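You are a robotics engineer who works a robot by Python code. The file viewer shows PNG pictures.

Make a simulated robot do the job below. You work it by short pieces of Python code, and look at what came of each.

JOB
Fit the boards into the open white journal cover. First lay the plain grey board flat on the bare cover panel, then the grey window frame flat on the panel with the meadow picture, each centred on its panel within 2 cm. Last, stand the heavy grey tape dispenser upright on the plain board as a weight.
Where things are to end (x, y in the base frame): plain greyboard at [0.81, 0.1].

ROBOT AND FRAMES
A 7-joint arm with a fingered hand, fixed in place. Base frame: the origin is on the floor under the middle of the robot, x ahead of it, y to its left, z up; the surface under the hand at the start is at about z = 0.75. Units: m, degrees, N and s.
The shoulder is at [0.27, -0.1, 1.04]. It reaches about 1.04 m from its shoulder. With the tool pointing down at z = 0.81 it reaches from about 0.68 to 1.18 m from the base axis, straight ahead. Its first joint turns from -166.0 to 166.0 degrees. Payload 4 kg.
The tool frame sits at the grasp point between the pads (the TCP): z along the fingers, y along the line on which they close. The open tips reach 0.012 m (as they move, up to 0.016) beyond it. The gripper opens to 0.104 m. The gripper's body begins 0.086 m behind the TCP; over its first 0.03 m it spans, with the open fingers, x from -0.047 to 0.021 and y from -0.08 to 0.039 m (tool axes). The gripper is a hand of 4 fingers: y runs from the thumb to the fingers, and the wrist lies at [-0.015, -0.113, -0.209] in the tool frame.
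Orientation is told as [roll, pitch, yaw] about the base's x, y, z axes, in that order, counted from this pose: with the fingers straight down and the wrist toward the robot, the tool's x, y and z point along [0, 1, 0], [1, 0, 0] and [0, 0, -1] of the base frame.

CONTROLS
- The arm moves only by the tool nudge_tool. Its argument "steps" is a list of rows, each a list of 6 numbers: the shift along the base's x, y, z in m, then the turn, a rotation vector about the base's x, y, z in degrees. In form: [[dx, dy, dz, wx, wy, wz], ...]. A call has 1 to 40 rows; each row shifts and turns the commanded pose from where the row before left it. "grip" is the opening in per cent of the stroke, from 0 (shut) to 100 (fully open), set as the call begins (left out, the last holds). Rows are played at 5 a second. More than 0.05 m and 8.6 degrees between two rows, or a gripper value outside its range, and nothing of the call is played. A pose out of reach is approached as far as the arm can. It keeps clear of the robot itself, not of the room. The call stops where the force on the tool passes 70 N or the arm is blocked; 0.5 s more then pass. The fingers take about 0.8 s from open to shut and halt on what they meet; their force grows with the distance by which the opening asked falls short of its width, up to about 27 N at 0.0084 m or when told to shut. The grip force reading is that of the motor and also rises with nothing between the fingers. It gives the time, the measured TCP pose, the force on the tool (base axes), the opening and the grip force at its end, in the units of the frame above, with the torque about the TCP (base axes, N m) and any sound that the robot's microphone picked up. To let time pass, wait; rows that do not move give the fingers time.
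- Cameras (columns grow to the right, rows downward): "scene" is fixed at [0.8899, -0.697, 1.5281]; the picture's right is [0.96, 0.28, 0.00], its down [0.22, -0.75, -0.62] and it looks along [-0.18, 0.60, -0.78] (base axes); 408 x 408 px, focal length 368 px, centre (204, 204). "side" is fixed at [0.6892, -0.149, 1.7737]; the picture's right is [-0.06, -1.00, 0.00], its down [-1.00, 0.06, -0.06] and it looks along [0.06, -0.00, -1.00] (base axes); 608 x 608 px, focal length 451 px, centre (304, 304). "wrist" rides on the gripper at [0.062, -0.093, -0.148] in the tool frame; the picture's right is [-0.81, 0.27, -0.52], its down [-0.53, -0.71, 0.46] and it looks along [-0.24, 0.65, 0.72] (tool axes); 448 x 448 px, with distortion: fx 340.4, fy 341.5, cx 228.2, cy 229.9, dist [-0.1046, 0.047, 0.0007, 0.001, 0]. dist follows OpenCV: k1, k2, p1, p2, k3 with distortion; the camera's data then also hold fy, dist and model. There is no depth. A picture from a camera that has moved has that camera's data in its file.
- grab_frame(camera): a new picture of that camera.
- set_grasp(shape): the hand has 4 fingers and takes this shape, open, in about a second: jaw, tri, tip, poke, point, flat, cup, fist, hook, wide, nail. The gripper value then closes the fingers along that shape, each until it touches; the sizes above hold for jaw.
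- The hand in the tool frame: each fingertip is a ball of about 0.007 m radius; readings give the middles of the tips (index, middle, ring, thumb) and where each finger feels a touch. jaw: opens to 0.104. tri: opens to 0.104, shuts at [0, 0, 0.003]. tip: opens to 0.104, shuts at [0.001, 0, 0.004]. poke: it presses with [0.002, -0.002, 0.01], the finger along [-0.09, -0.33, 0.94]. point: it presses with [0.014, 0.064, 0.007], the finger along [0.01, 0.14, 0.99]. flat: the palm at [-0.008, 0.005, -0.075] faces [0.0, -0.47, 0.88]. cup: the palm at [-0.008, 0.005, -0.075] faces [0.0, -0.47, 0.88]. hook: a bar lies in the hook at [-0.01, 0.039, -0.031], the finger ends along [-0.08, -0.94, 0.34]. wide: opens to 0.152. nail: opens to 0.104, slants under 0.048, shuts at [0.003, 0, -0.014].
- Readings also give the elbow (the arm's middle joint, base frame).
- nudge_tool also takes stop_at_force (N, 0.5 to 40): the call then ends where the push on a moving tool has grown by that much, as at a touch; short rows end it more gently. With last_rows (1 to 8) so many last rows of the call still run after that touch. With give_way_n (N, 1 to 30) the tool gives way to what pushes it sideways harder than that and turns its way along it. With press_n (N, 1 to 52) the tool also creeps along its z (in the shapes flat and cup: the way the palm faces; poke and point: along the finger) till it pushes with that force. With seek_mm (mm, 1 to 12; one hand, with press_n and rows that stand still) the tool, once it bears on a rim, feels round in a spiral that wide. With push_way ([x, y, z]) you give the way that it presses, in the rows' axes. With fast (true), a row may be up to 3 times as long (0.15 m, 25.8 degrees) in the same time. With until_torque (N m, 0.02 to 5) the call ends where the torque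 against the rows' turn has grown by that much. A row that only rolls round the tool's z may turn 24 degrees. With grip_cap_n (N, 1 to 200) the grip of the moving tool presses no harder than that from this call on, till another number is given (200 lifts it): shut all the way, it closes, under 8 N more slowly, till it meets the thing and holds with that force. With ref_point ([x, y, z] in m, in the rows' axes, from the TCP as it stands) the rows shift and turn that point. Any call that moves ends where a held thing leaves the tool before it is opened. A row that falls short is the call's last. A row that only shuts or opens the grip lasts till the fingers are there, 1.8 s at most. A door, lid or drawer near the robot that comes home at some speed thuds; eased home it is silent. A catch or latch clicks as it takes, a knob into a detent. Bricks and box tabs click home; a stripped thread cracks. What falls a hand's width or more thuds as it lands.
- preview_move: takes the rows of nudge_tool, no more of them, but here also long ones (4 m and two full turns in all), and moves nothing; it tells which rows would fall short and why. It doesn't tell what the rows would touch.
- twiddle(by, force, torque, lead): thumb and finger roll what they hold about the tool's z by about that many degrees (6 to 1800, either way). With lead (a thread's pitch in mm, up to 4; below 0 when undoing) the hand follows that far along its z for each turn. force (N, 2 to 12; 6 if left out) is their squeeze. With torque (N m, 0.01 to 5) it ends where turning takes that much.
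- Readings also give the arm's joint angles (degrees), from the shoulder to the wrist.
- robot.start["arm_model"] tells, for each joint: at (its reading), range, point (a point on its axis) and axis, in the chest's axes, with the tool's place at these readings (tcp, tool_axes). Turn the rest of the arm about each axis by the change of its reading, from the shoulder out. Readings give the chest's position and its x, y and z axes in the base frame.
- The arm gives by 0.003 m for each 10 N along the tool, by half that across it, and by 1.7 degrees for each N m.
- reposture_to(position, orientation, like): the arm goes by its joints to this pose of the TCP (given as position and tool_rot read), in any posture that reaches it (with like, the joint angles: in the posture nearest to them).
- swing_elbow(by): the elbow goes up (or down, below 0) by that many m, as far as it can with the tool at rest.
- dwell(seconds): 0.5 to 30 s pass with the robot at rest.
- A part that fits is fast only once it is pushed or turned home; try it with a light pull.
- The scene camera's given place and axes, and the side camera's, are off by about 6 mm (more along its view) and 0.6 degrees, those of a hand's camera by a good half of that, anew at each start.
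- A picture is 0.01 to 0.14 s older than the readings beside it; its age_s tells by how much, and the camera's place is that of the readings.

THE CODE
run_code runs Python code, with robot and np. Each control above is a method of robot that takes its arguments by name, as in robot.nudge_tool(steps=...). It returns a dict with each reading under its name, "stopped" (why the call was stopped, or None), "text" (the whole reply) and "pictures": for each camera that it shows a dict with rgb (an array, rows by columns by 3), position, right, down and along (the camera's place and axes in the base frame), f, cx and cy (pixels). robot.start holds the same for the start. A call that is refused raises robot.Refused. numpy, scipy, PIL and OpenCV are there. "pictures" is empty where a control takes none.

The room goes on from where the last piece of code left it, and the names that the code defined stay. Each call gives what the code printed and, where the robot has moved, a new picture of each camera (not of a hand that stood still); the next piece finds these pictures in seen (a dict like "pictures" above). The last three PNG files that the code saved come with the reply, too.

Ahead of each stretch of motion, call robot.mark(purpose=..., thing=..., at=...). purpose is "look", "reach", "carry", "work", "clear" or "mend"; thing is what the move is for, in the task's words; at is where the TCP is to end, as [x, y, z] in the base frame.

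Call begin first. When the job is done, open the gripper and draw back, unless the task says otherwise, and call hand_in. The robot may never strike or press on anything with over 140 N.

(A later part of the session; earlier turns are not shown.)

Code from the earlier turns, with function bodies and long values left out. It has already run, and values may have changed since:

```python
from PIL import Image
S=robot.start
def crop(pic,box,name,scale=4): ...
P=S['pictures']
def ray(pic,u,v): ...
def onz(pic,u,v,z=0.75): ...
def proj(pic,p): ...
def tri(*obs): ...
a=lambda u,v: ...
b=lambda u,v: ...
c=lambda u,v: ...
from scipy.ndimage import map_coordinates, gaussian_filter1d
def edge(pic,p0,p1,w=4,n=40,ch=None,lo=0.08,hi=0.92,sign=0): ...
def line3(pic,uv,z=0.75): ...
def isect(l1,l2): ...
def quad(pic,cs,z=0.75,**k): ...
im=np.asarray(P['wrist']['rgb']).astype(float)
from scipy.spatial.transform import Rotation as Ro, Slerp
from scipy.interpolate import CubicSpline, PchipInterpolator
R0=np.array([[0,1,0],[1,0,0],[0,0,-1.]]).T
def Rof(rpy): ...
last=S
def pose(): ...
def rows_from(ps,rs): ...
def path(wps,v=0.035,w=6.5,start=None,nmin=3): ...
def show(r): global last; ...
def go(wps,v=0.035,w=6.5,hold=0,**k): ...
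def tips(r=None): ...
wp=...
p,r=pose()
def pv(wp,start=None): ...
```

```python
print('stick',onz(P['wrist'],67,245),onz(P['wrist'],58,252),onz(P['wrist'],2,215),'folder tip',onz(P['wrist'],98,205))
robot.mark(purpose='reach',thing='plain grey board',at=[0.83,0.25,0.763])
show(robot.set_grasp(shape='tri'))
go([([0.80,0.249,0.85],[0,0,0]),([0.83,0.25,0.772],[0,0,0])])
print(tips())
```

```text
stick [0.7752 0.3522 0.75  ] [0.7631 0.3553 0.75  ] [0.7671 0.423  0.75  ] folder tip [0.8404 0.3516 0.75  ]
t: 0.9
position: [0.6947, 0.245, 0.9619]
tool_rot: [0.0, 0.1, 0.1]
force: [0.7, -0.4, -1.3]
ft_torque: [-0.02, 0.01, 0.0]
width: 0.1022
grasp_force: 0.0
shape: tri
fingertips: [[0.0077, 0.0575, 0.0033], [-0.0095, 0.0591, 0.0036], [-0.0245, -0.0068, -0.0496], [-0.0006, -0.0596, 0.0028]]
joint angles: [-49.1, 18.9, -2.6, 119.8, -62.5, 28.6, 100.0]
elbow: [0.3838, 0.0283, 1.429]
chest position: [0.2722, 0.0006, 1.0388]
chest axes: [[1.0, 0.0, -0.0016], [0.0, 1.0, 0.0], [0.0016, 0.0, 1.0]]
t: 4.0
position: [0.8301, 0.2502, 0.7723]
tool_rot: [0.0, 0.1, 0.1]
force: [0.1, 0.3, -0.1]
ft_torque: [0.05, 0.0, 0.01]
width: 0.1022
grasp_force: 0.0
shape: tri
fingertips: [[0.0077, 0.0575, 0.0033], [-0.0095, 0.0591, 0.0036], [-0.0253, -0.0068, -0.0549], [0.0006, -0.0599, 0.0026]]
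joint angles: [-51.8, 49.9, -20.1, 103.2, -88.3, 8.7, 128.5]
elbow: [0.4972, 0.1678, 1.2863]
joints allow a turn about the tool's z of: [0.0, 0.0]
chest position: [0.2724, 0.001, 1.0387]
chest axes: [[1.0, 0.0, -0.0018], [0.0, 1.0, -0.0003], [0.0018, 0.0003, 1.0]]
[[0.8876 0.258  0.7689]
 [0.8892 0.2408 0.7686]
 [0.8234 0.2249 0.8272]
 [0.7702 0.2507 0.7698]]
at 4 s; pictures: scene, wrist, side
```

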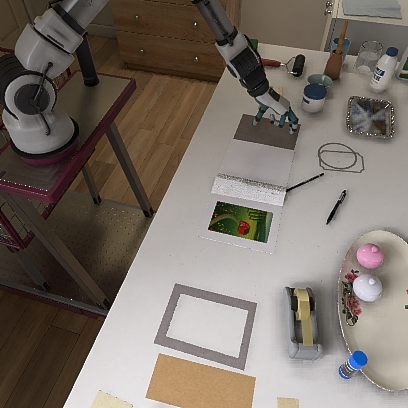

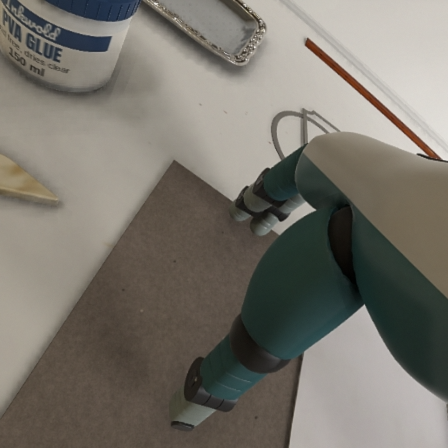

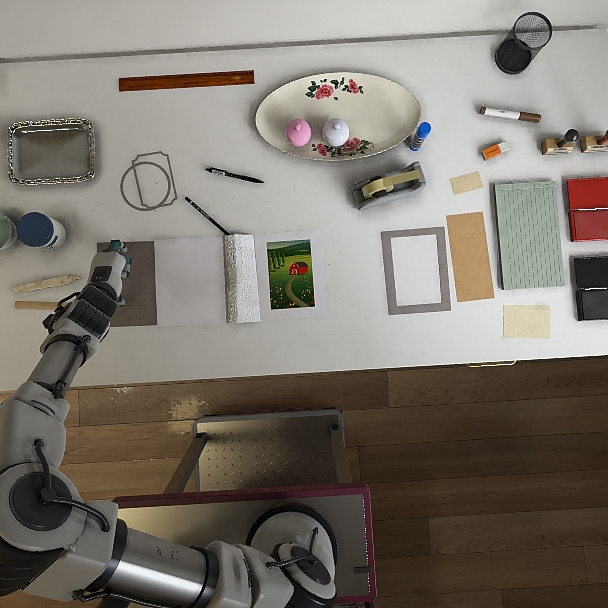

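```python
W1=seen['wrist']
crop(W1,(240,330,360,448),'a.png',9)
crop(W1,(130,140,290,260),'b.png',7)
crop(seen['scene'],(215,50,325,170),'c.png',9)
print(tri((P['wrist'],153,184.3),(W1,174,159.5)), tri((P['wrist'],98,205),(W1,61,203)))
l=line3(W1,edge(W1,(174,160),(2,440)),0.752);print('left',l)
l=line3(W1,edge(W1,(303,360),(289,446)),0.752);print('right',l)
l=line3(W1,edge(W1,(175,160),(228,200)),0.752);print('far',l)
```

```text
(array([0.9043, 0.3121, 0.7636]), [0.0016, 0.0016]) (array([0.8404, 0.3517, 0.7503]), [0.0002, 0.0002])
left (array([0.8079, 0.3129]), array([-0.9998, -0.0205]), np.float64(0.0005785764560244215))
right (array([0.8058, 0.1788]), array([-1.   ,  0.004]), np.float64(4.96947944532793e-05))
far (array([0.916, 0.29 ]), array([-0.0319, -0.9995]), np.float64(5.163367603882876e-05))
at 4 s; pictures: a.png, b.png, c.png
```

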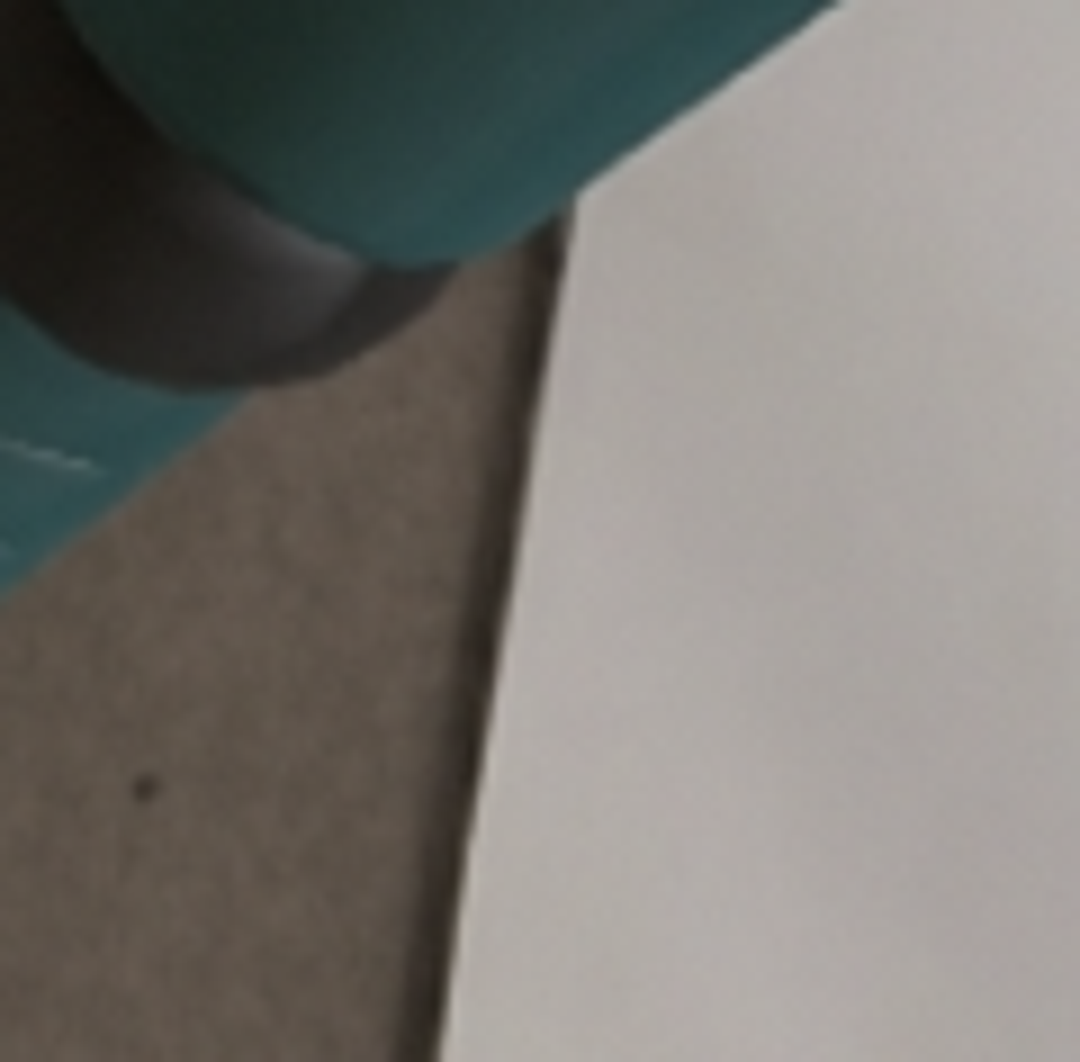

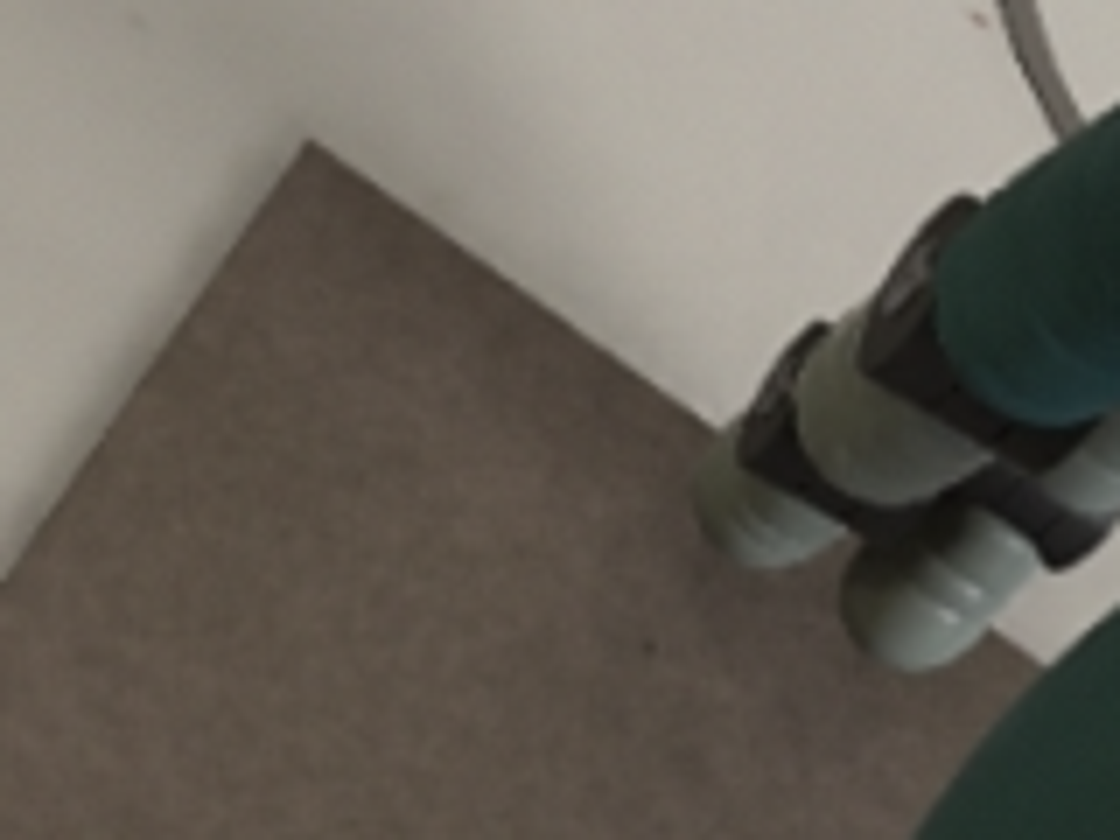

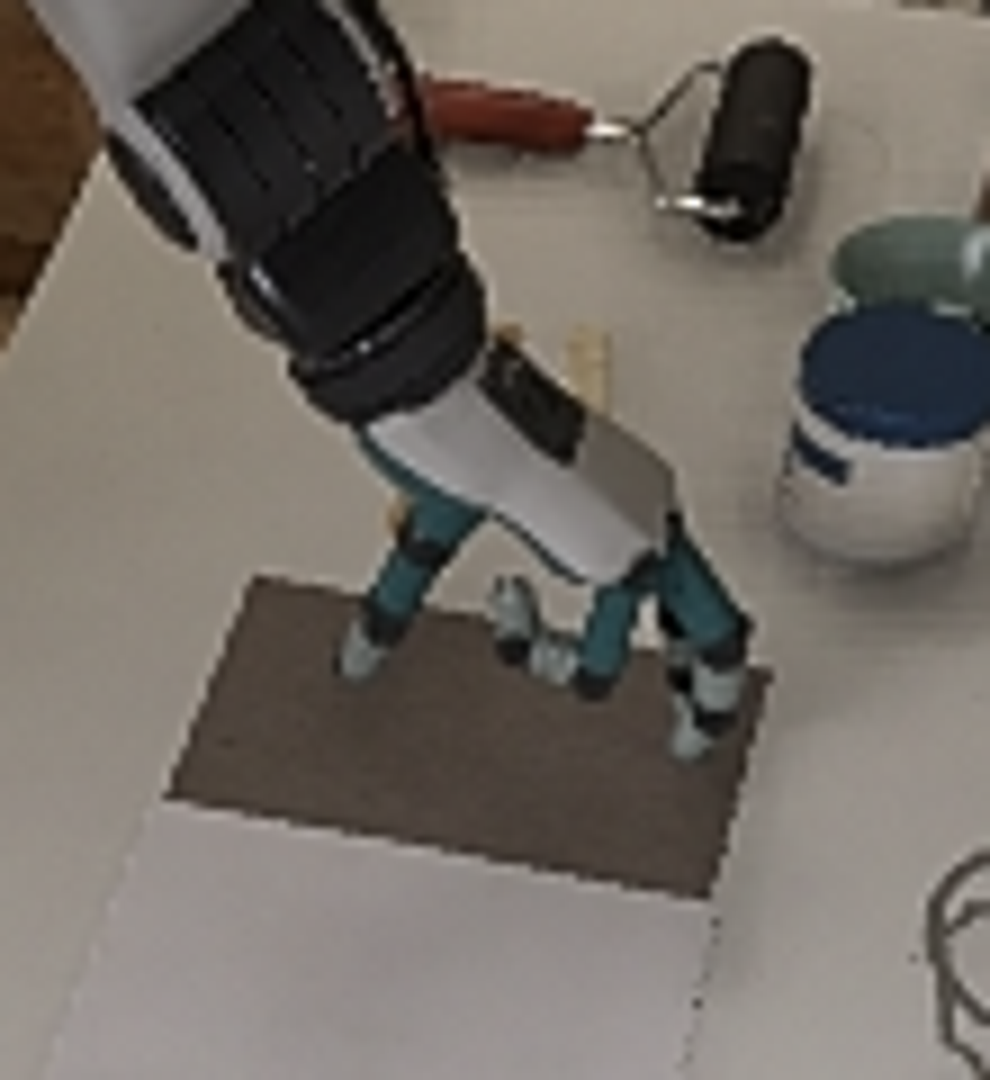

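```python
show(robot.nudge_tool(steps=[[0,0,-0.003,0,0,0]]*5,stop_at_force=2.5))
print(tips())
robot.mark(purpose='work',thing='plain grey board',at=[0.828,0.27,0.762])
show(robot.nudge_tool(steps=[[0]*6]*2+[[0,0.003,0,0,0,0]]+[[0,0.005,0,0,0,0]]*2+[[-0.001,0.004,0,0,0,0],[-0.001,0.003,0,0,0,0]],press_n=5))
print(tips())
```

```text
t: 5.6
position: [0.8292, 0.2516, 0.7647]
tool_rot: [-0.1, 0.1, 0.1]
force: [-0.5, 1.3, 0.2]
ft_torque: [-0.06, -0.02, -0.02]
width: 0.102
grasp_force: 0.1
shape: tri
fingertips: [[0.0077, 0.0575, 0.0033], [-0.0079, 0.0587, 0.0032], [-0.0253, -0.0068, -0.0549], [0.0006, -0.0599, 0.0026]]
joint angles: [-52.5, 51.1, -20.9, 103.0, -93.3, 8.3, 134.4]
elbow: [0.4975, 0.1715, 1.2766]
joints allow a turn about the tool's z of: [0.0, 0.0]
chest position: [0.2724, 0.001, 1.0387]
chest axes: [[1.0, 0.0, -0.0018], [0.0, 1.0, -0.0003], [0.0018, 0.0003, 1.0]]
stopped in row 5: the force on the tool changed by as much as was asked; the commanded pose now lies on the row's line, as far along as the tool got
[[0.8867 0.2594 0.7613]
 [0.8879 0.2438 0.7614]
 [0.8225 0.2264 0.8197]
 [0.7693 0.2521 0.7622]]
t: 7.5
position: [0.8291, 0.2707, 0.7616]
tool_rot: [-0.1, -0.5, -0.3]
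force: [0.0, -1.4, 5.2]
ft_torque: [-0.07, -0.31, -0.1]
width: 0.1021
grasp_force: 0.1
shape: tri
fingertips: [[0.0077, 0.0575, 0.0033], [-0.0091, 0.0607, 0.0037], [-0.0253, -0.0068, -0.0549], [0.0006, -0.0599, 0.0026]]
touch: [-, [-0.0103, 0.0642, 0.0106], -, -]
joint angles: [-52.4, 51.7, -18.5, 100.9, -85.2, 11.0, 126.9]
elbow: [0.496, 0.1743, 1.2691]
joints allow a turn about the tool's z of: [140.0, 0.0]
chest position: [0.2723, 0.0008, 1.0388]
chest axes: [[1.0, 0.0, -0.0016], [0.0, 1.0, -0.0002], [0.0016, 0.0002, 1.0]]
[[0.8867 0.2781 0.7588]
 [0.8898 0.2613 0.7584]
 [0.8217 0.2455 0.8165]
 [0.7692 0.2716 0.7585]]
at 8 s; pictures: scene, wrist, side
```

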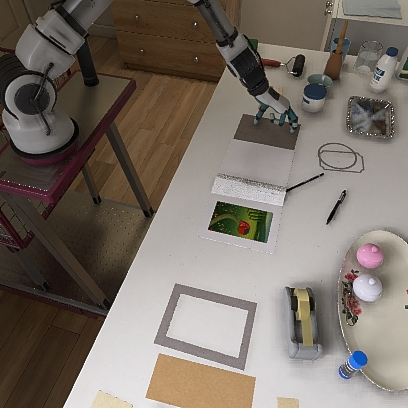

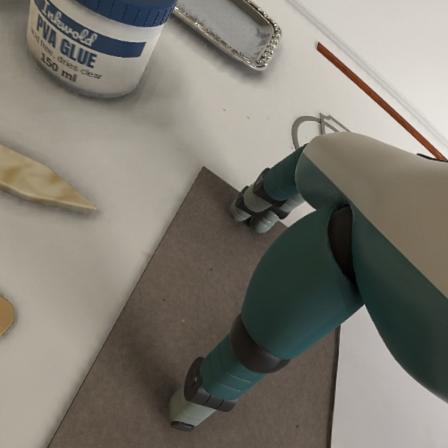

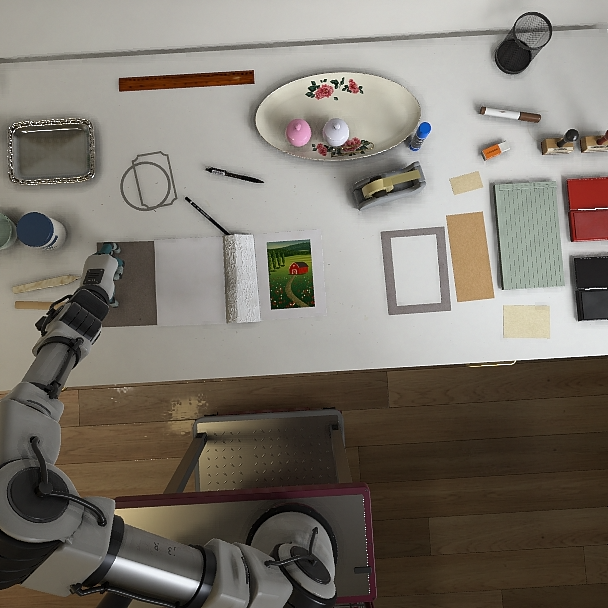

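```python
robot.mark(purpose='mend',thing='plain grey board',at=[0.715,0.255,0.742])
go([([0.815,0.268,0.778],[0,0,0]),([0.72,0.255,0.785],[0,0,0])],v=0.03)
show(robot.set_grasp(shape='flat'))
print(tips())
```

```text
t: 9.2
position: [0.7185, 0.2546, 0.7837]
tool_rot: [0.0, 0.3, 0.1]
force: [0.0, -0.4, 0.9]
ft_torque: [0.02, 0.0, -0.02]
width: 0.1019
grasp_force: 0.0
shape: tri
fingertips: [[0.0077, 0.0575, 0.0033], [-0.0088, 0.0587, 0.0039], [-0.0253, -0.0068, -0.0549], [0.0006, -0.0599, 0.0026]]
joint angles: [-58.0, 42.2, -15.4, 118.6, -107.1, 17.2, 152.7]
elbow: [0.4454, 0.1598, 1.3268]
joints allow a turn about the tool's z of: [0.0, -270.0]
chest position: [0.2723, 0.0009, 1.0388]
chest axes: [[1.0, 0.0, -0.0016], [0.0, 1.0, -0.0003], [0.0016, 0.0003, 1.0]]
t: 10.1
position: [0.7188, 0.2545, 0.7836]
tool_rot: [0.0, 0.3, 0.1]
force: [0.1, -0.2, 0.9]
ft_torque: [-0.01, -0.01, -0.01]
width: 0.0
grasp_force: 0.0
shape: flat
fingertips: [[0.0105, 0.0926, -0.0195], [-0.011, 0.102, -0.0166], [-0.0332, 0.0943, -0.0193], [0.0455, 0.0518, -0.0443]]
joint angles: [-58.0, 42.2, -15.5, 118.5, -106.8, 17.0, 152.5]
elbow: [0.4454, 0.1598, 1.3268]
chest position: [0.2723, 0.0009, 1.0388]
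chest axes: [[1.0, 0.0, -0.0017], [0.0, 1.0, -0.0003], [0.0017, 0.0003, 1.0]]
[[0.8115 0.2652 0.8026]
 [0.8209 0.2437 0.7997]
 [0.8133 0.2215 0.8024]
 [0.7708 0.3001 0.8276]]
at 10 s; pictures: scene, wrist, side
```

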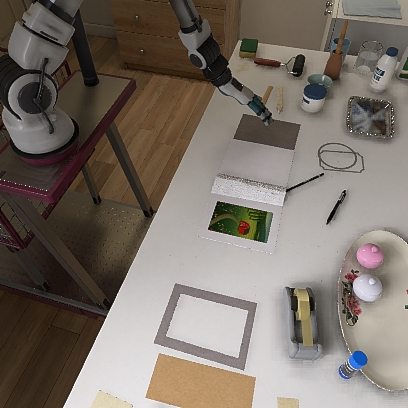

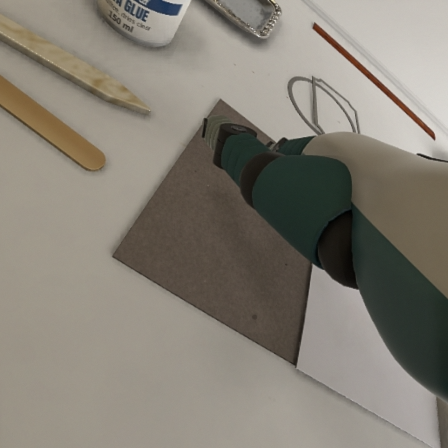

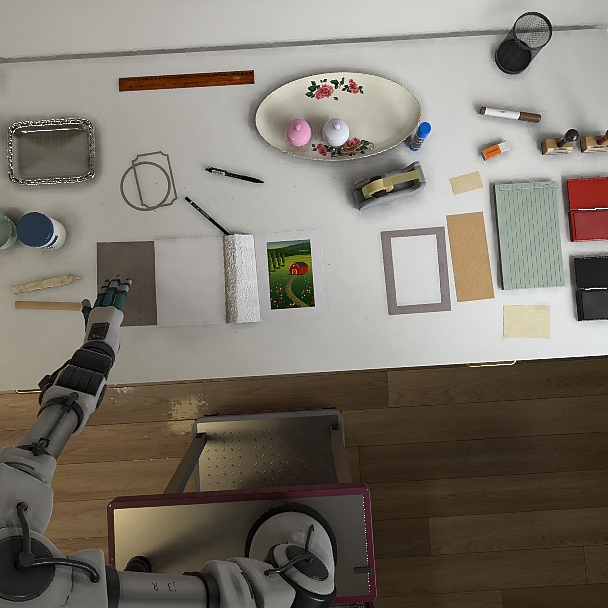

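```python
def tcp_for(pt,rpy,off): return np.array(pt)-(Rof(rpy).as_matrix()@R0)@np.array(off)
mid=[-0.011,0.102,-0.0166]
for al in (0,6,10):
    rp=[0,-al,0]
    print(al,pv([(tcp_for(q+[0.7585],rp,mid),rp) for q in ([0.824,0.244],[0.822,0.266],[0.70,0.27],[0.662,0.275],[0.657,0.36])]))
W2=seen['wrist']
quad(W2,[(220,99),(330,180),(297,367),(112,257)],0.7515)
print(onz(W2,220,99,.7515),onz(W2,297,367,.7515),onz(W2,112,257,.7515),onz(W2,104,160),onz(W2,92,171))
crop(W2,(240,320,340,400),'a.png',10)
```

```text
0 every row is in reach
6 every row is in reach
10 every row is in reach
 corners [[0.9195, 0.3136], [0.927, 0.1736], [0.7191, 0.1765], [0.7213, 0.3174]] 
  centre [0.8217 0.2453] angles [np.float64(3.07), np.float64(-0.81), np.float64(-0.87), np.float64(-1.09)] sides [0.1402, 0.2079, 0.1409, 0.1982] res [0.0031, 0.0009, 0.0, 0.0]
[0.9214 0.3134 0.7515] [0.7191 0.1757 0.7515] [0.7213 0.317  0.7515] [0.7798 0.356  0.75  ] [0.7667 0.3571 0.75  ]
at 10 s; pictures: scene, wrist, side, a.png
```

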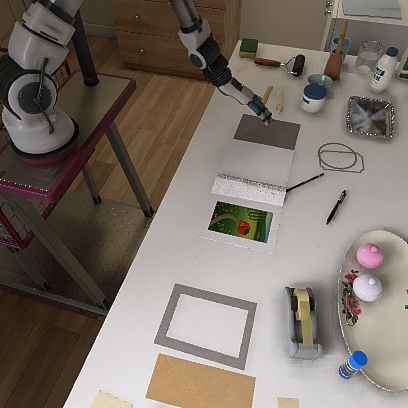

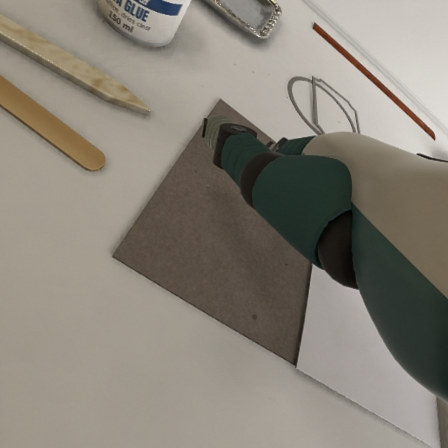

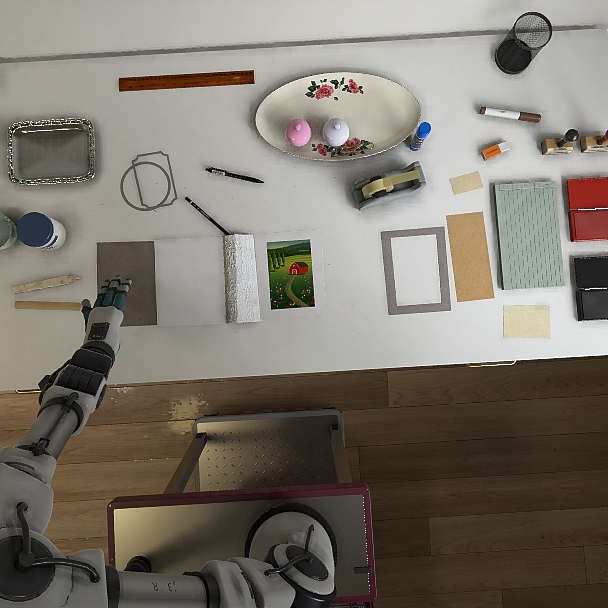

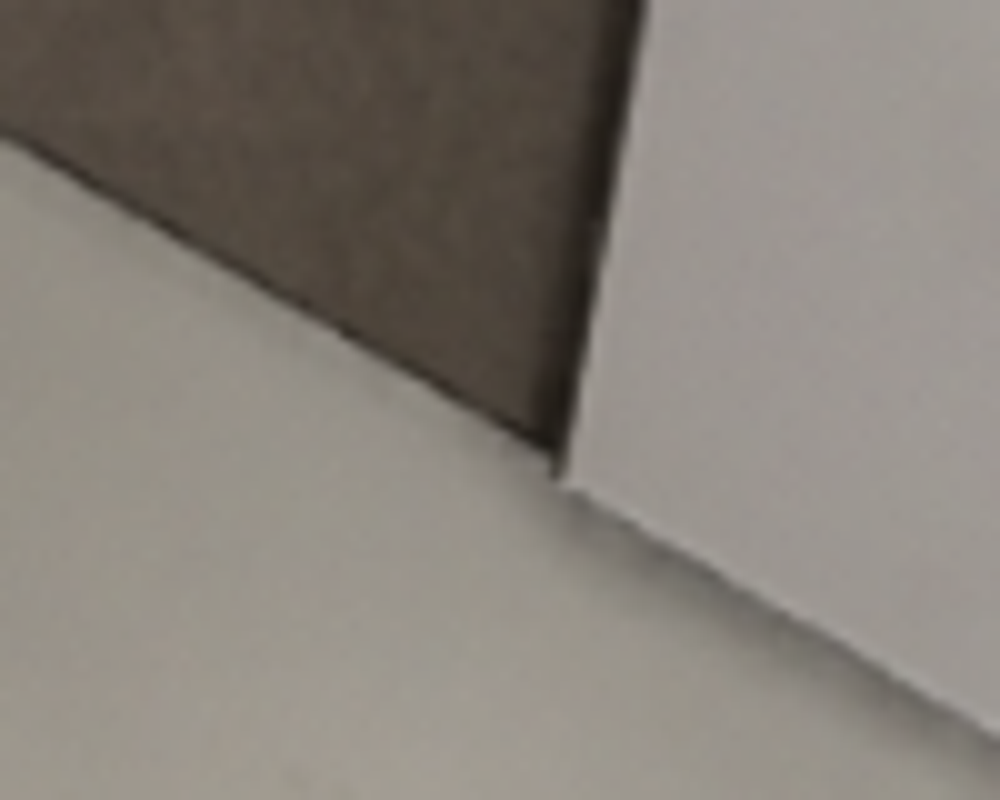

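```python
rp=[0,-8,0]
t0=tcp_for([0.824,0.245,0.762],rp,mid)
robot.mark(purpose='reach',thing='plain grey board',at=t0.round(3).tolist())
go([(t0,rp)],v=0.018)
print(tips())
robot.mark(purpose='work',thing='plain grey board',at=(t0+[-0.002,0.022,-0.005]).round(3).tolist())
show(robot.nudge_tool(steps=[[0]*6]*4+[[0,0.003,0,0,0,0]]+[[0,0.006,0,0,0,0]]*2+[[-0.001,0.004,0,0,0,0],[-0.001,0.003,0,0,0,0]],press_n=5,push_way=[0,0,-1]))
print(tips())
```

```text
t: 11.6
position: [0.7258, 0.2575, 0.7315]
tool_rot: [0.1, -7.6, 0.0]
force: [0.4, 0.5, 0.7]
ft_torque: [0.0, 0.0, -0.03]
width: 0.0
grasp_force: 0.0
shape: flat
fingertips: [[0.0108, 0.0932, -0.0208], [-0.0104, 0.106, -0.0205], [-0.0325, 0.096, -0.0224], [0.0408, 0.0564, -0.0474]]
joint angles: [-49.6, 49.5, -2.6, 118.8, -122.3, 36.0, 167.5]
elbow: [0.4961, 0.1647, 1.2867]
joints allow a turn about the tool's z of: [180.0, -290.0]
chest position: [0.2724, 0.001, 1.0388]
chest axes: [[1.0, 0.0, -0.0017], [0.0, 1.0, -0.0003], [0.0017, 0.0003, 1.0]]
[[0.8154 0.2683 0.7645]
 [0.8282 0.2471 0.7658]
 [0.818  0.225  0.7663]
 [0.7754 0.2982 0.786 ]]
t: 13.9
position: [0.723, 0.2786, 0.7208]
tool_rot: [0.1, -8.0, -0.2]
force: [0.6, 0.0, 2.7]
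ft_torque: [-0.06, -0.17, -0.06]
width: 0.0
grasp_force: 0.1
shape: flat
fingertips: [[0.012, 0.0978, -0.0263], [-0.0104, 0.1084, -0.0221], [-0.0303, 0.0979, -0.0237], [0.0408, 0.0564, -0.0474]]
touch: [-, [-0.0112, 0.1073, -0.0153], [-0.0326, 0.0973, -0.0177], -]
joint angles: [-51.1, 51.6, -2.0, 115.8, -118.7, 36.6, 165.5]
elbow: [0.493, 0.1744, 1.2714]
joints allow a turn about the tool's z of: [170.0, -290.0]
chest position: [0.2723, 0.0009, 1.0388]
chest axes: [[1.0, 0.0, -0.0016], [0.0, 1.0, -0.0003], [0.0016, 0.0003, 1.0]]
[[0.8162 0.2902 0.7605]
 [0.8272 0.2678 0.7578]
 [0.8165 0.2479 0.7578]
 [0.7724 0.3191 0.7757]]
at 14 s; pictures: scene, wrist, side
```

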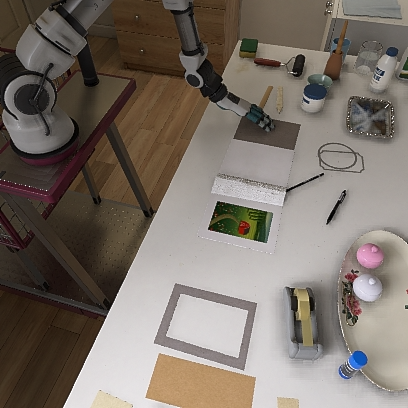

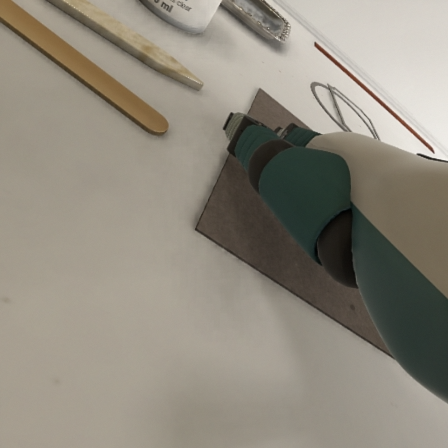

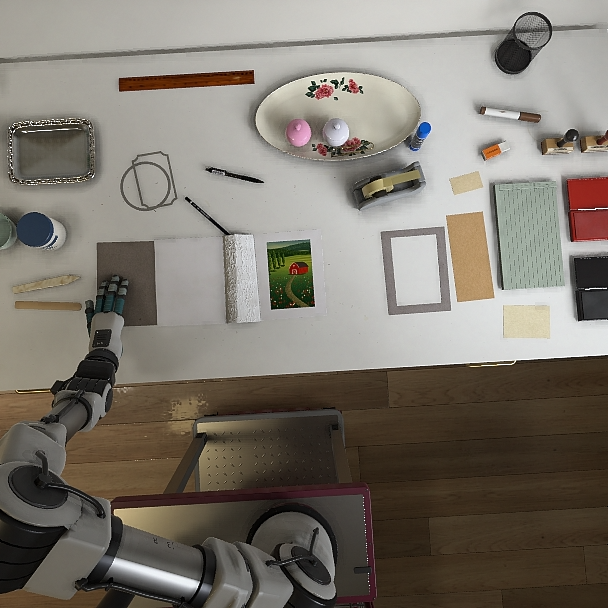

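```python
robot.mark(purpose='work',thing='plain grey board',at=[0.72,0.30,0.718])
show(robot.nudge_tool(steps=[[0]*6]*2+[[0,0.003,0,0,0,0]]+[[0,0.006,0,0,0,0]]*2+[[-0.001,0.005,0,0,0,0],[-0.001,0.003,0,0,0,0]],press_n=5.5,push_way=[0,0,-1]))
print(tips())
crop(robot.grab_frame(camera='side')['pictures']['side'],(60,210,340,345),'a.png',4)
```

```text
t: 15.8
position: [0.7229, 0.3008, 0.7194]
tool_rot: [-0.1, -8.8, -0.3]
force: [0.5, -3.1, 6.5]
ft_torque: [0.0, -0.6, -0.2]
width: 0.0958
grasp_force: 0.0
shape: flat
fingertips: [[0.0119, 0.0969, -0.025], [-0.0108, 0.1068, -0.022], [-0.0337, 0.0988, -0.0239], [0.0408, 0.0564, -0.0474]]
touch: [-, [-0.0112, 0.1062, -0.0158], -, -]
joint angles: [-53.0, 52.7, -1.8, 112.9, -114.3, 37.2, 162.4]
elbow: [0.4882, 0.188, 1.2643]
joints allow a turn about the tool's z of: [170.0, -290.0]
chest position: [0.2722, 0.0008, 1.0388]
chest axes: [[1.0, 0.0, -0.0015], [0.0, 1.0, -0.0002], [0.0015, 0.0002, 1.0]]
[[0.8149 0.3123 0.7589]
 [0.825  0.2895 0.7575]
 [0.8167 0.2667 0.7582]
 [0.7716 0.3414 0.7748]]
at 16 s; pictures: scene, wrist, side, a.png
```

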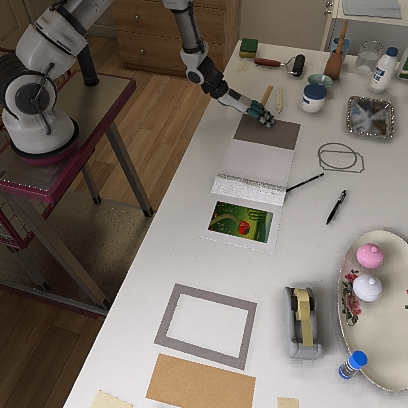

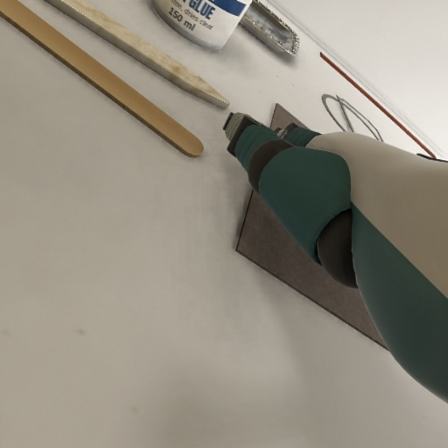

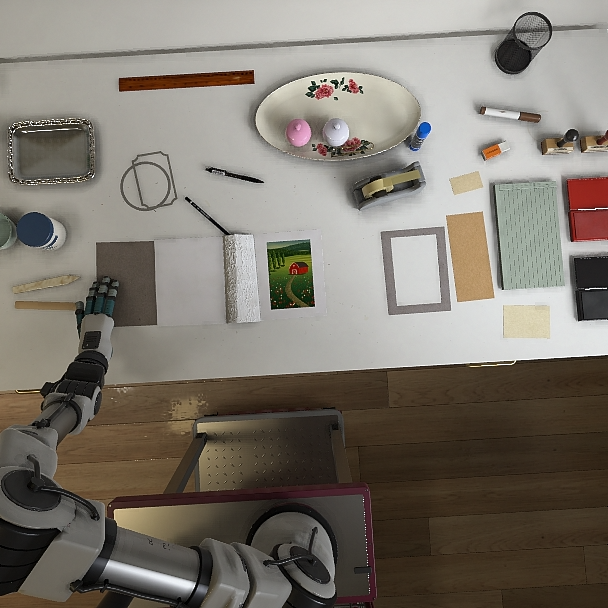

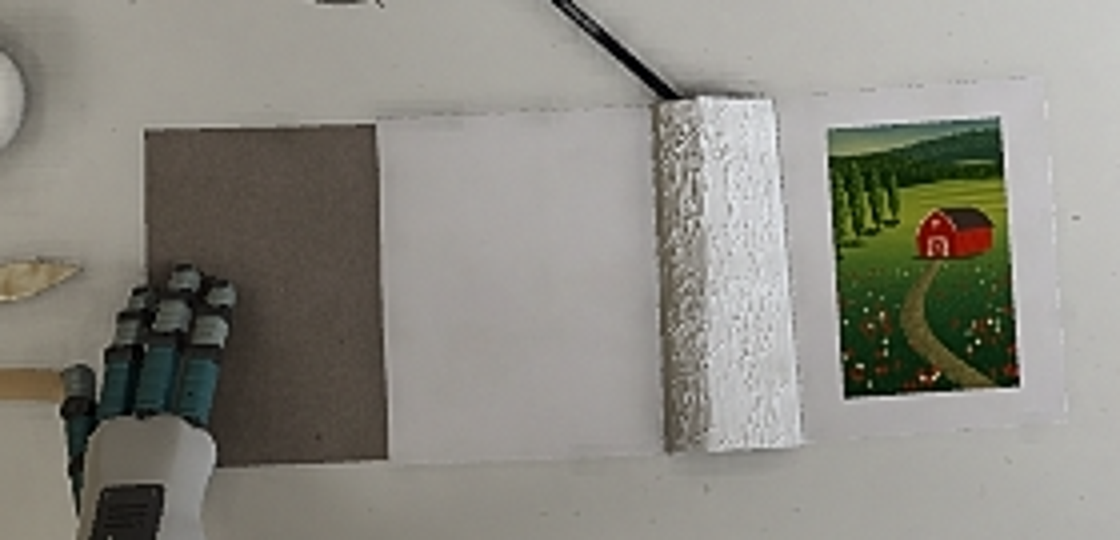

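```python
robot.mark(purpose='mend',thing='plain grey board',at=[0.873,0.245,0.762])
go([([0.735,0.295,0.745],[0,-7,0]),([0.81,0.265,0.785],[0,-3,0]),([0.873,0.245,0.785],[0,0,0])],v=0.03)
show(robot.set_grasp(shape='tri'))
go([([0.873,0.245,0.766],[0,0,0])],v=0.01,grip=100)
print(tips())
```

```text
t: 18.1
position: [0.872, 0.2451, 0.7834]
tool_rot: [0.1, 1.0, 0.6]
force: [0.5, -0.2, -1.3]
ft_torque: [-0.02, 0.01, -0.03]
width: 0.0958
grasp_force: 0.0
shape: flat
fingertips: [[0.0119, 0.0969, -0.025], [-0.0099, 0.1064, -0.0191], [-0.0319, 0.0982, -0.0238], [0.0408, 0.0564, -0.0474]]
joint angles: [-36.4, 49.4, -3.7, 96.7, -79.2, 16.8, 108.5]
elbow: [0.5498, 0.104, 1.2859]
joints allow a turn about the tool's z of: [130.0, -10.0]
chest position: [0.2725, 0.0008, 1.0387]
chest axes: [[1.0, 0.0001, -0.0019], [-0.0001, 1.0, -0.0001], [0.0019, 0.0001, 1.0]]
t: 19.0
position: [0.8719, 0.2451, 0.7834]
tool_rot: [0.1, 1.0, 0.6]
force: [0.3, -0.7, 1.0]
ft_torque: [0.01, -0.02, 0.01]
width: 0.0966
grasp_force: 0.0
shape: tri
fingertips: [[0.0086, 0.0586, 0.0028], [-0.0074, 0.0611, 0.0033], [-0.0251, -0.0071, -0.0502], [0.01, -0.0516, 0.0035]]
joint angles: [-36.5, 49.4, -3.8, 96.7, -79.5, 16.7, 108.9]
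elbow: [0.5514, 0.102, 1.2835]
chest position: [0.2725, 0.0008, 1.0387]
chest axes: [[1.0, 0.0, -0.0019], [0.0, 1.0, -0.0002], [0.0019, 0.0002, 1.0]]
t: 20.2
position: [0.8718, 0.247, 0.7668]
tool_rot: [0.0, 0.0, 0.0]
force: [-0.4, -0.3, 0.9]
ft_torque: [-0.02, -0.02, -0.02]
width: 0.0952
grasp_force: 0.0
shape: tri
fingertips: [[0.0089, 0.0577, 0.0035], [-0.0086, 0.0591, 0.0045], [-0.0243, -0.0066, -0.0554], [0.0006, -0.0598, 0.0001]]
joint angles: [-40.0, 51.5, -8.2, 96.8, -85.6, 14.8, 118.1]
elbow: [0.5481, 0.125, 1.269]
joints allow a turn about the tool's z of: [130.0, 0.0]
chest position: [0.2725, 0.001, 1.0387]
chest axes: [[1.0, 0.0, -0.0018], [0.0, 1.0, -0.0004], [0.0018, 0.0004, 1.0]]
[[0.9295 0.2559 0.7633]
 [0.9309 0.2384 0.7623]
 [0.8652 0.2227 0.8222]
 [0.812  0.2476 0.7667]]
at 20 s; pictures: scene, wrist, side
```

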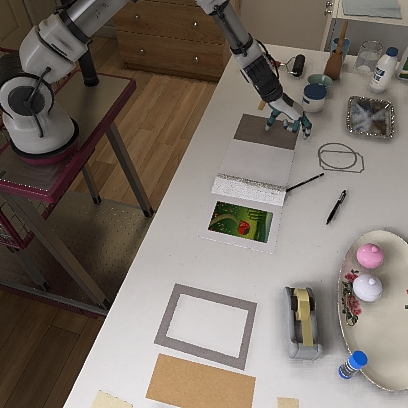

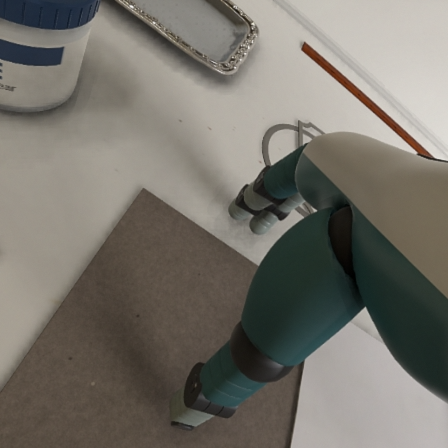

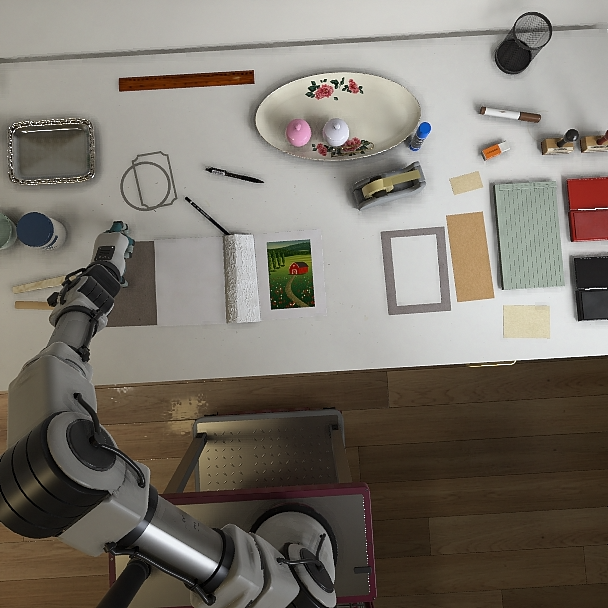

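```python
robot.mark(purpose='work',thing='plain grey board',at=[0.82,0.258,0.76])
show(robot.nudge_tool(steps=[[0,0,-0.003,-0.8,-0.7,0],[0,0,-0.002,-0.7,-0.7,0]]+[[0]*6]*3+[[-0.004,0,0,0,0,0],[-0.006,0,0,0,0,0]]+[[-0.008,0.0027,0,0,0,0]]*4+[[-0.005,0.0015,0,0,0,0]],press_n=5))
print(tips())
crop(robot.grab_frame(camera='scene')['pictures']['scene'],(190,90,330,260),'a.png',6)
```

```text
t: 23.3
position: [0.8265, 0.257, 0.7603]
tool_rot: [-1.2, -0.8, 0.1]
force: [1.6, -0.7, 7.5]
ft_torque: [0.03, 0.52, 0.04]
width: 0.0938
grasp_force: 0.1
shape: tri
fingertips: [[0.0089, 0.0577, 0.0035], [-0.0086, 0.0591, 0.0045], [-0.0243, -0.0066, -0.0554], [0.0014, -0.0571, 0.0025]]
touch: [-, -, -, [0.0046, -0.0633, 0.0082]]
joint angles: [-45.8, 50.0, -10.0, 102.8, -94.8, 17.1, 131.3]
elbow: [0.5199, 0.1454, 1.2789]
joints allow a turn about the tool's z of: [140.0, -360.0]
chest position: [0.2723, 0.0006, 1.0388]
chest axes: [[1.0, 0.0, -0.0016], [0.0, 1.0, -0.0001], [0.0016, 0.0001, 1.0]]
[[0.8842 0.2659 0.7574]
 [0.8857 0.2484 0.7568]
 [0.8192 0.2339 0.8161]
 [0.7694 0.2582 0.757 ]]
at 23 s; pictures: scene, wrist, side, a.png
```

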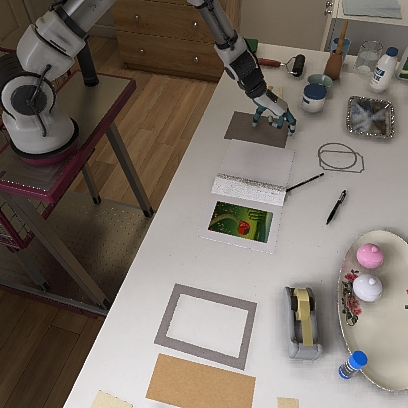

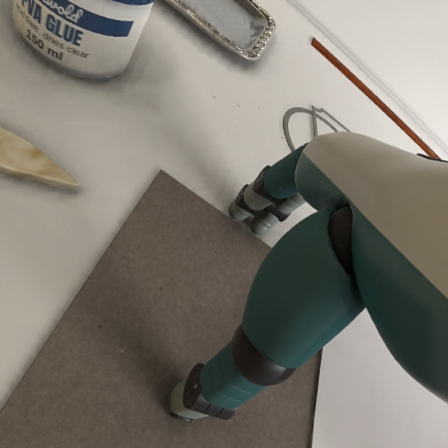

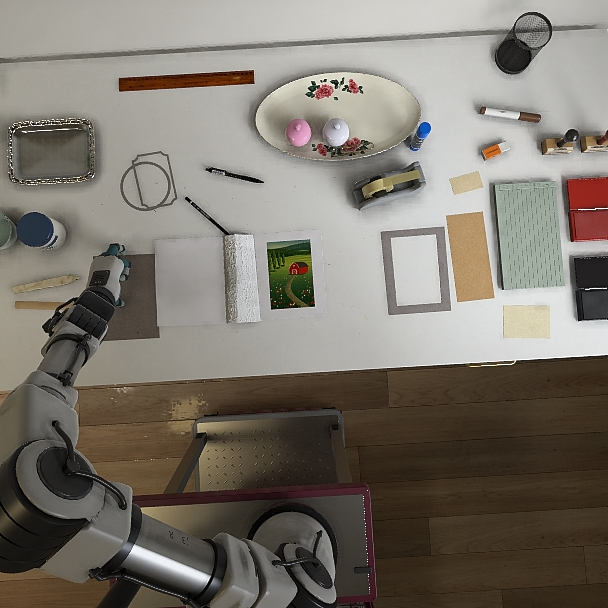

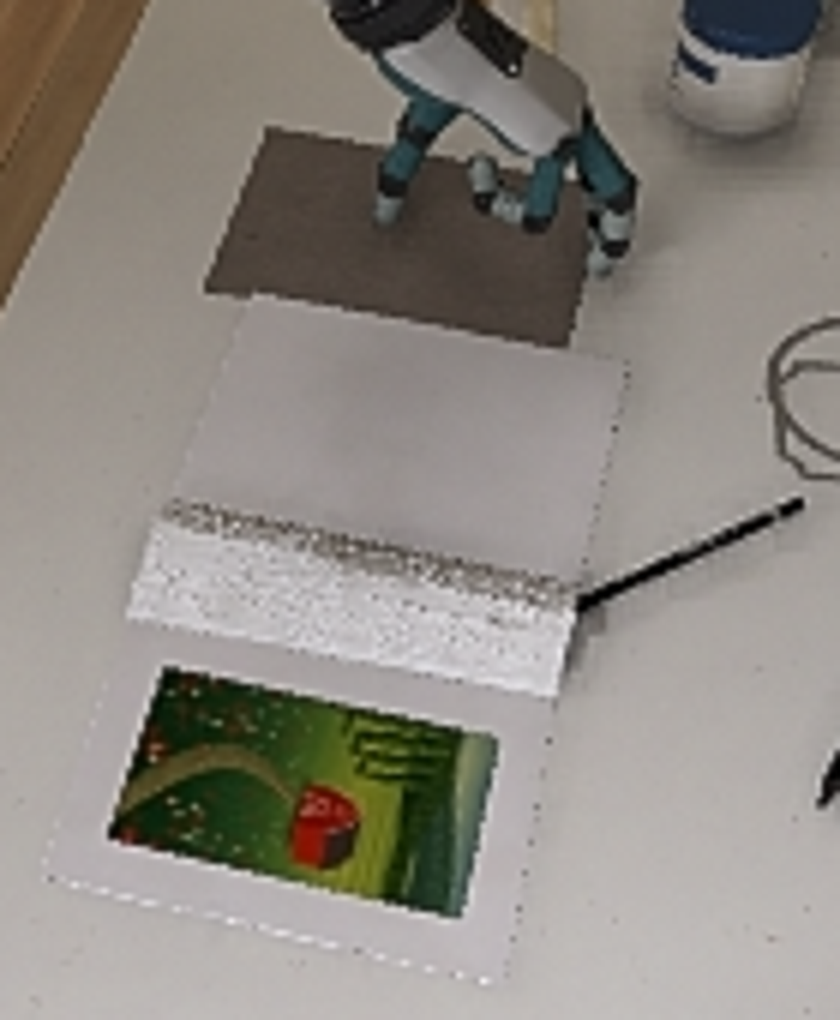

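```python
sd,sc,wr=seen['side'],seen['scene'],seen['wrist']
crop(sd,(80,225,240,355),'a.png',7)
print('scene',[onz(sc,190+u/6,90+v/6,.7515)[:2] for u,v in [(266,127),(204,291),(570,346),(252,294)]])
print('wrist FL',onz(wr,161,169.5,.7515))
print('left',line3(wr,edge(wr,(161,170),(3,408)),0.7515))
print('far',line3(wr,edge(wr,(162,170),(230,217)),0.7515))
print('cover',line3(wr,edge(wr,(323,355),(311,446)),0.753))
print('near side',line3(sd,edge(sd,(106,339.5),(159,338),w=3),0.7515))
print('pic side');quad(sd,[a(934,160)[1:],a(1150,146)[1:],a(1176,484)[1:],a(955,499)[1:]],w=2)
crop(wr,(200,170,310,260),'b.png',9)
```

```text
scene [array([0.7014, 0.3137]), array([0.702 , 0.1702]), array([0.8926, 0.182 ]), array([0.7268, 0.1749])]
wrist FL [0.8867 0.3219 0.7515]
left (array([0.7997, 0.3226]), array([-1.    ,  0.0044]), np.float64(3.923683083094584e-05))
far (array([0.8866, 0.2949]), array([-0.0147, -0.9999]), np.float64(5.707096177594408e-05))
cover (array([0.8052, 0.1775]), array([-1.    ,  0.0035]), np.float64(8.285120771167879e-05))
near side (array([0.6949, 0.2374]), array([ 0.0007, -1.    ]), np.float64(0.00025028978360636144))
pic side
 corners [[0.8995, -0.0751], [0.9006, -0.1754], [0.7456, -0.177], [0.7448, -0.0773]] 
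  centre [ 0.8226 -0.1262] angles [np.float64(0.59), np.float64(0.58), np.float64(0.51), np.float64(0.81)] sides [0.1003, 0.1549, 0.0997, 0.1548] res [0.0003, 0.0003, 0.0003, 0.0003]
at 23 s; pictures: a.png, b.png
```

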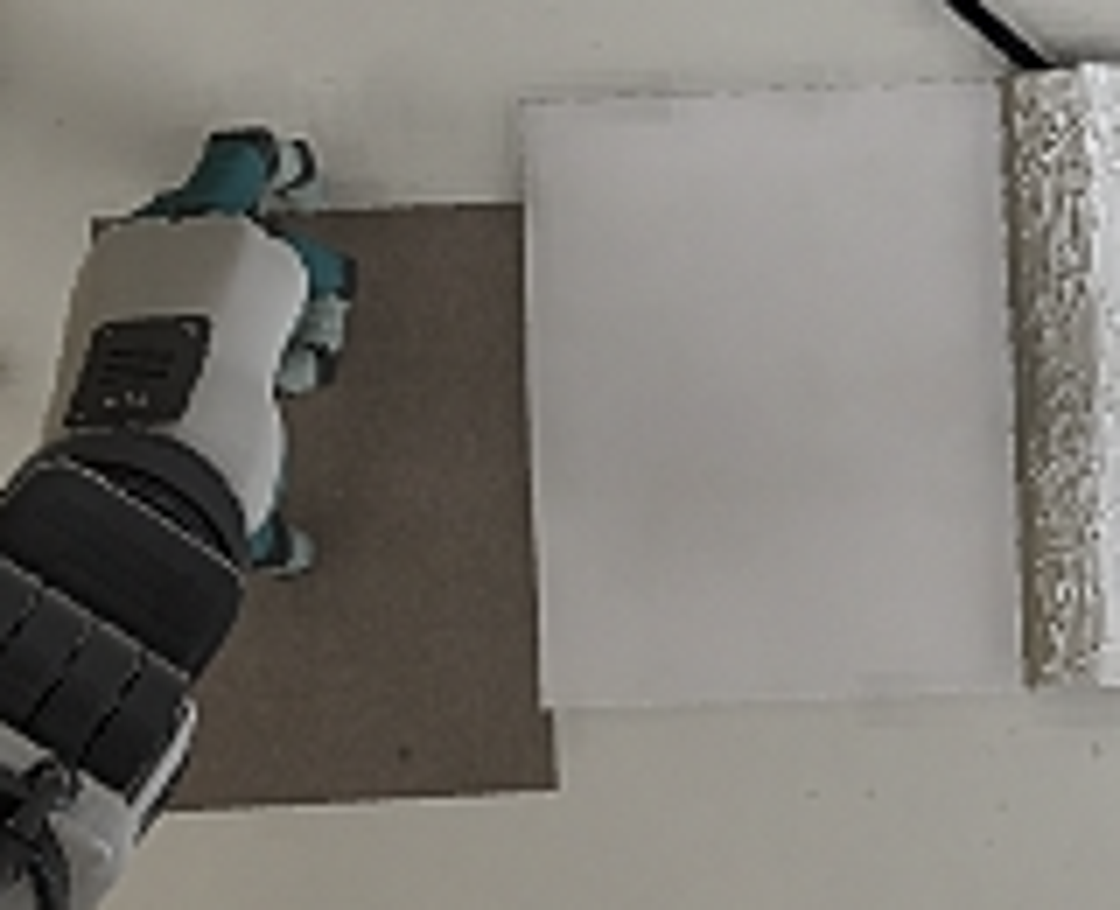

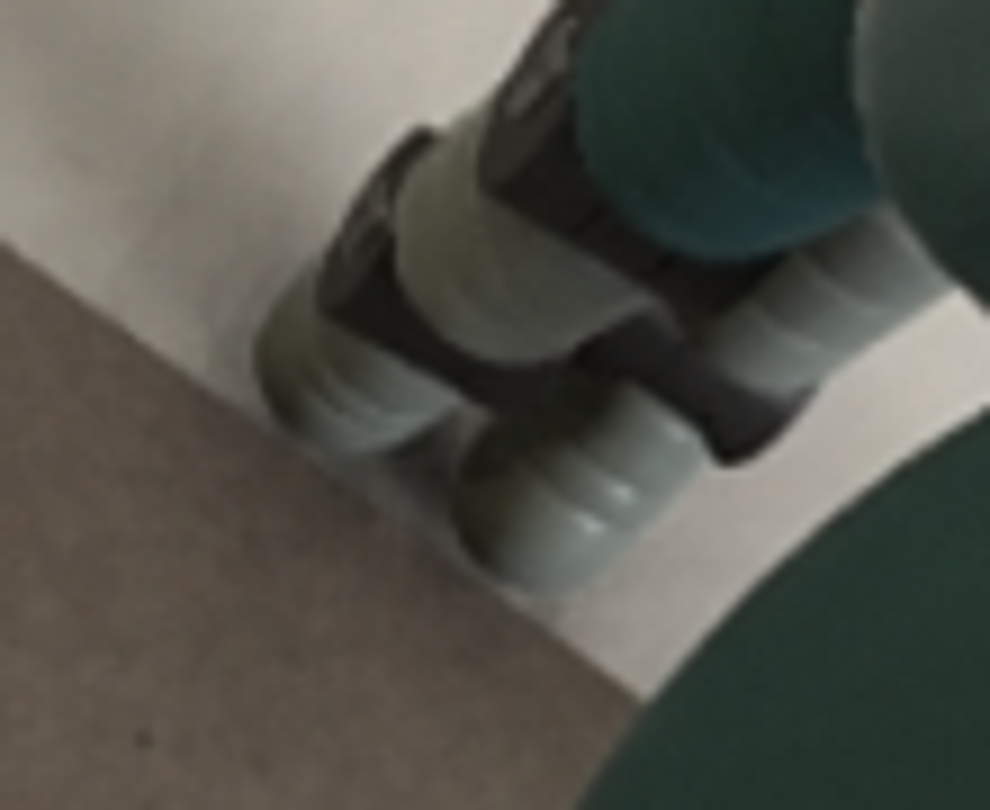

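```python
T=tips(); print('thumb proj side',proj(sd,T[3]),'seen',(80+293/7,225+552/7),' scene',proj(sc,T[3]),(190+387/6,90+211/6),'mid',proj(sc,T[1]),(190+601/6,90+263/6))
f0=(T[0]+T[1])[:2]/2; p0=np.array(last['position'][:2]); arm=p0-f0
n=15
vel=np.ones(n); vel[[0,-1]]=0.4; vel[[1,-2]]=0.8; s=np.r_[0,np.cumsum(vel)]/vel.sum()
f1=np.array([0.738,0.268])
F=f0+np.c_[s*(f1-f0)[0],(1-(1-s)**2)*(f1-f0)[1]]; psi=-24*s**1.15
TC=np.array([F[i]+Ro.from_euler('z',psi[i],degrees=True).apply([*arm,0])[:2] for i in range(n+1)])
rows=[[float(TC[i+1,0]-TC[i,0]),float(TC[i+1,1]-TC[i,1]),0,0,0,float(psi[i+1]-psi[i])] for i in range(n)]
rows[0][4]=0.5
print(robot.preview_move(steps=rows)['text'])
robot.mark(purpose='work',thing='plain grey board',at=[round(float(TC[-1,0]),3),round(float(TC[-1,1]),3),0.76])
show(robot.nudge_tool(steps=rows,press_n=4))
print(tips())
```

```text
thumb proj side [122.0197 306.9956] seen (121.85714285714286, 303.8571428571429)  scene [250.9074 123.6896] (254.5, 125.16666666666666) mid [286.2067 132.2673] (290.1666666666667, 133.83333333333334)
every row is in reach
fingertips at the last pose, as now bent (base frame): [[0.74, 0.278, 0.756], [0.734, 0.262, 0.755], [0.667, 0.275, 0.813], [0.632, 0.317, 0.756]]
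t: 29.1
position: [0.6849, 0.2931, 0.761]
tool_rot: [-1.5, -0.8, -23.9]
force: [1.3, -0.7, 3.1]
ft_torque: [0.02, 0.13, 0.07]
width: 0.0908
grasp_force: 0.1
shape: tri
fingertips: [[0.0089, 0.0577, 0.0035], [-0.0087, 0.061, 0.0039], [-0.0243, -0.0066, -0.0554], [0.001, -0.0559, 0.0014]]
touch: [-, [-0.0105, 0.0612, 0.011], -, [0.0046, -0.0613, 0.0083]]
joint angles: [-57.0, 47.2, -2.7, 109.0, -67.7, 38.7, 138.9]
elbow: [0.4561, 0.1812, 1.2988]
joints allow a turn about the tool's z of: [140.0, -290.0]
chest position: [0.2722, 0.001, 1.0388]
chest axes: [[1.0, 0.0, -0.0016], [0.0, 1.0, -0.0004], [0.0016, 0.0004, 1.0]]
[[0.7413 0.2778 0.7581]
 [0.7371 0.2603 0.7582]
 [0.6689 0.2752 0.8169]
 [0.6342 0.3166 0.7588]]
at 29 s; pictures: scene, wrist, side
```

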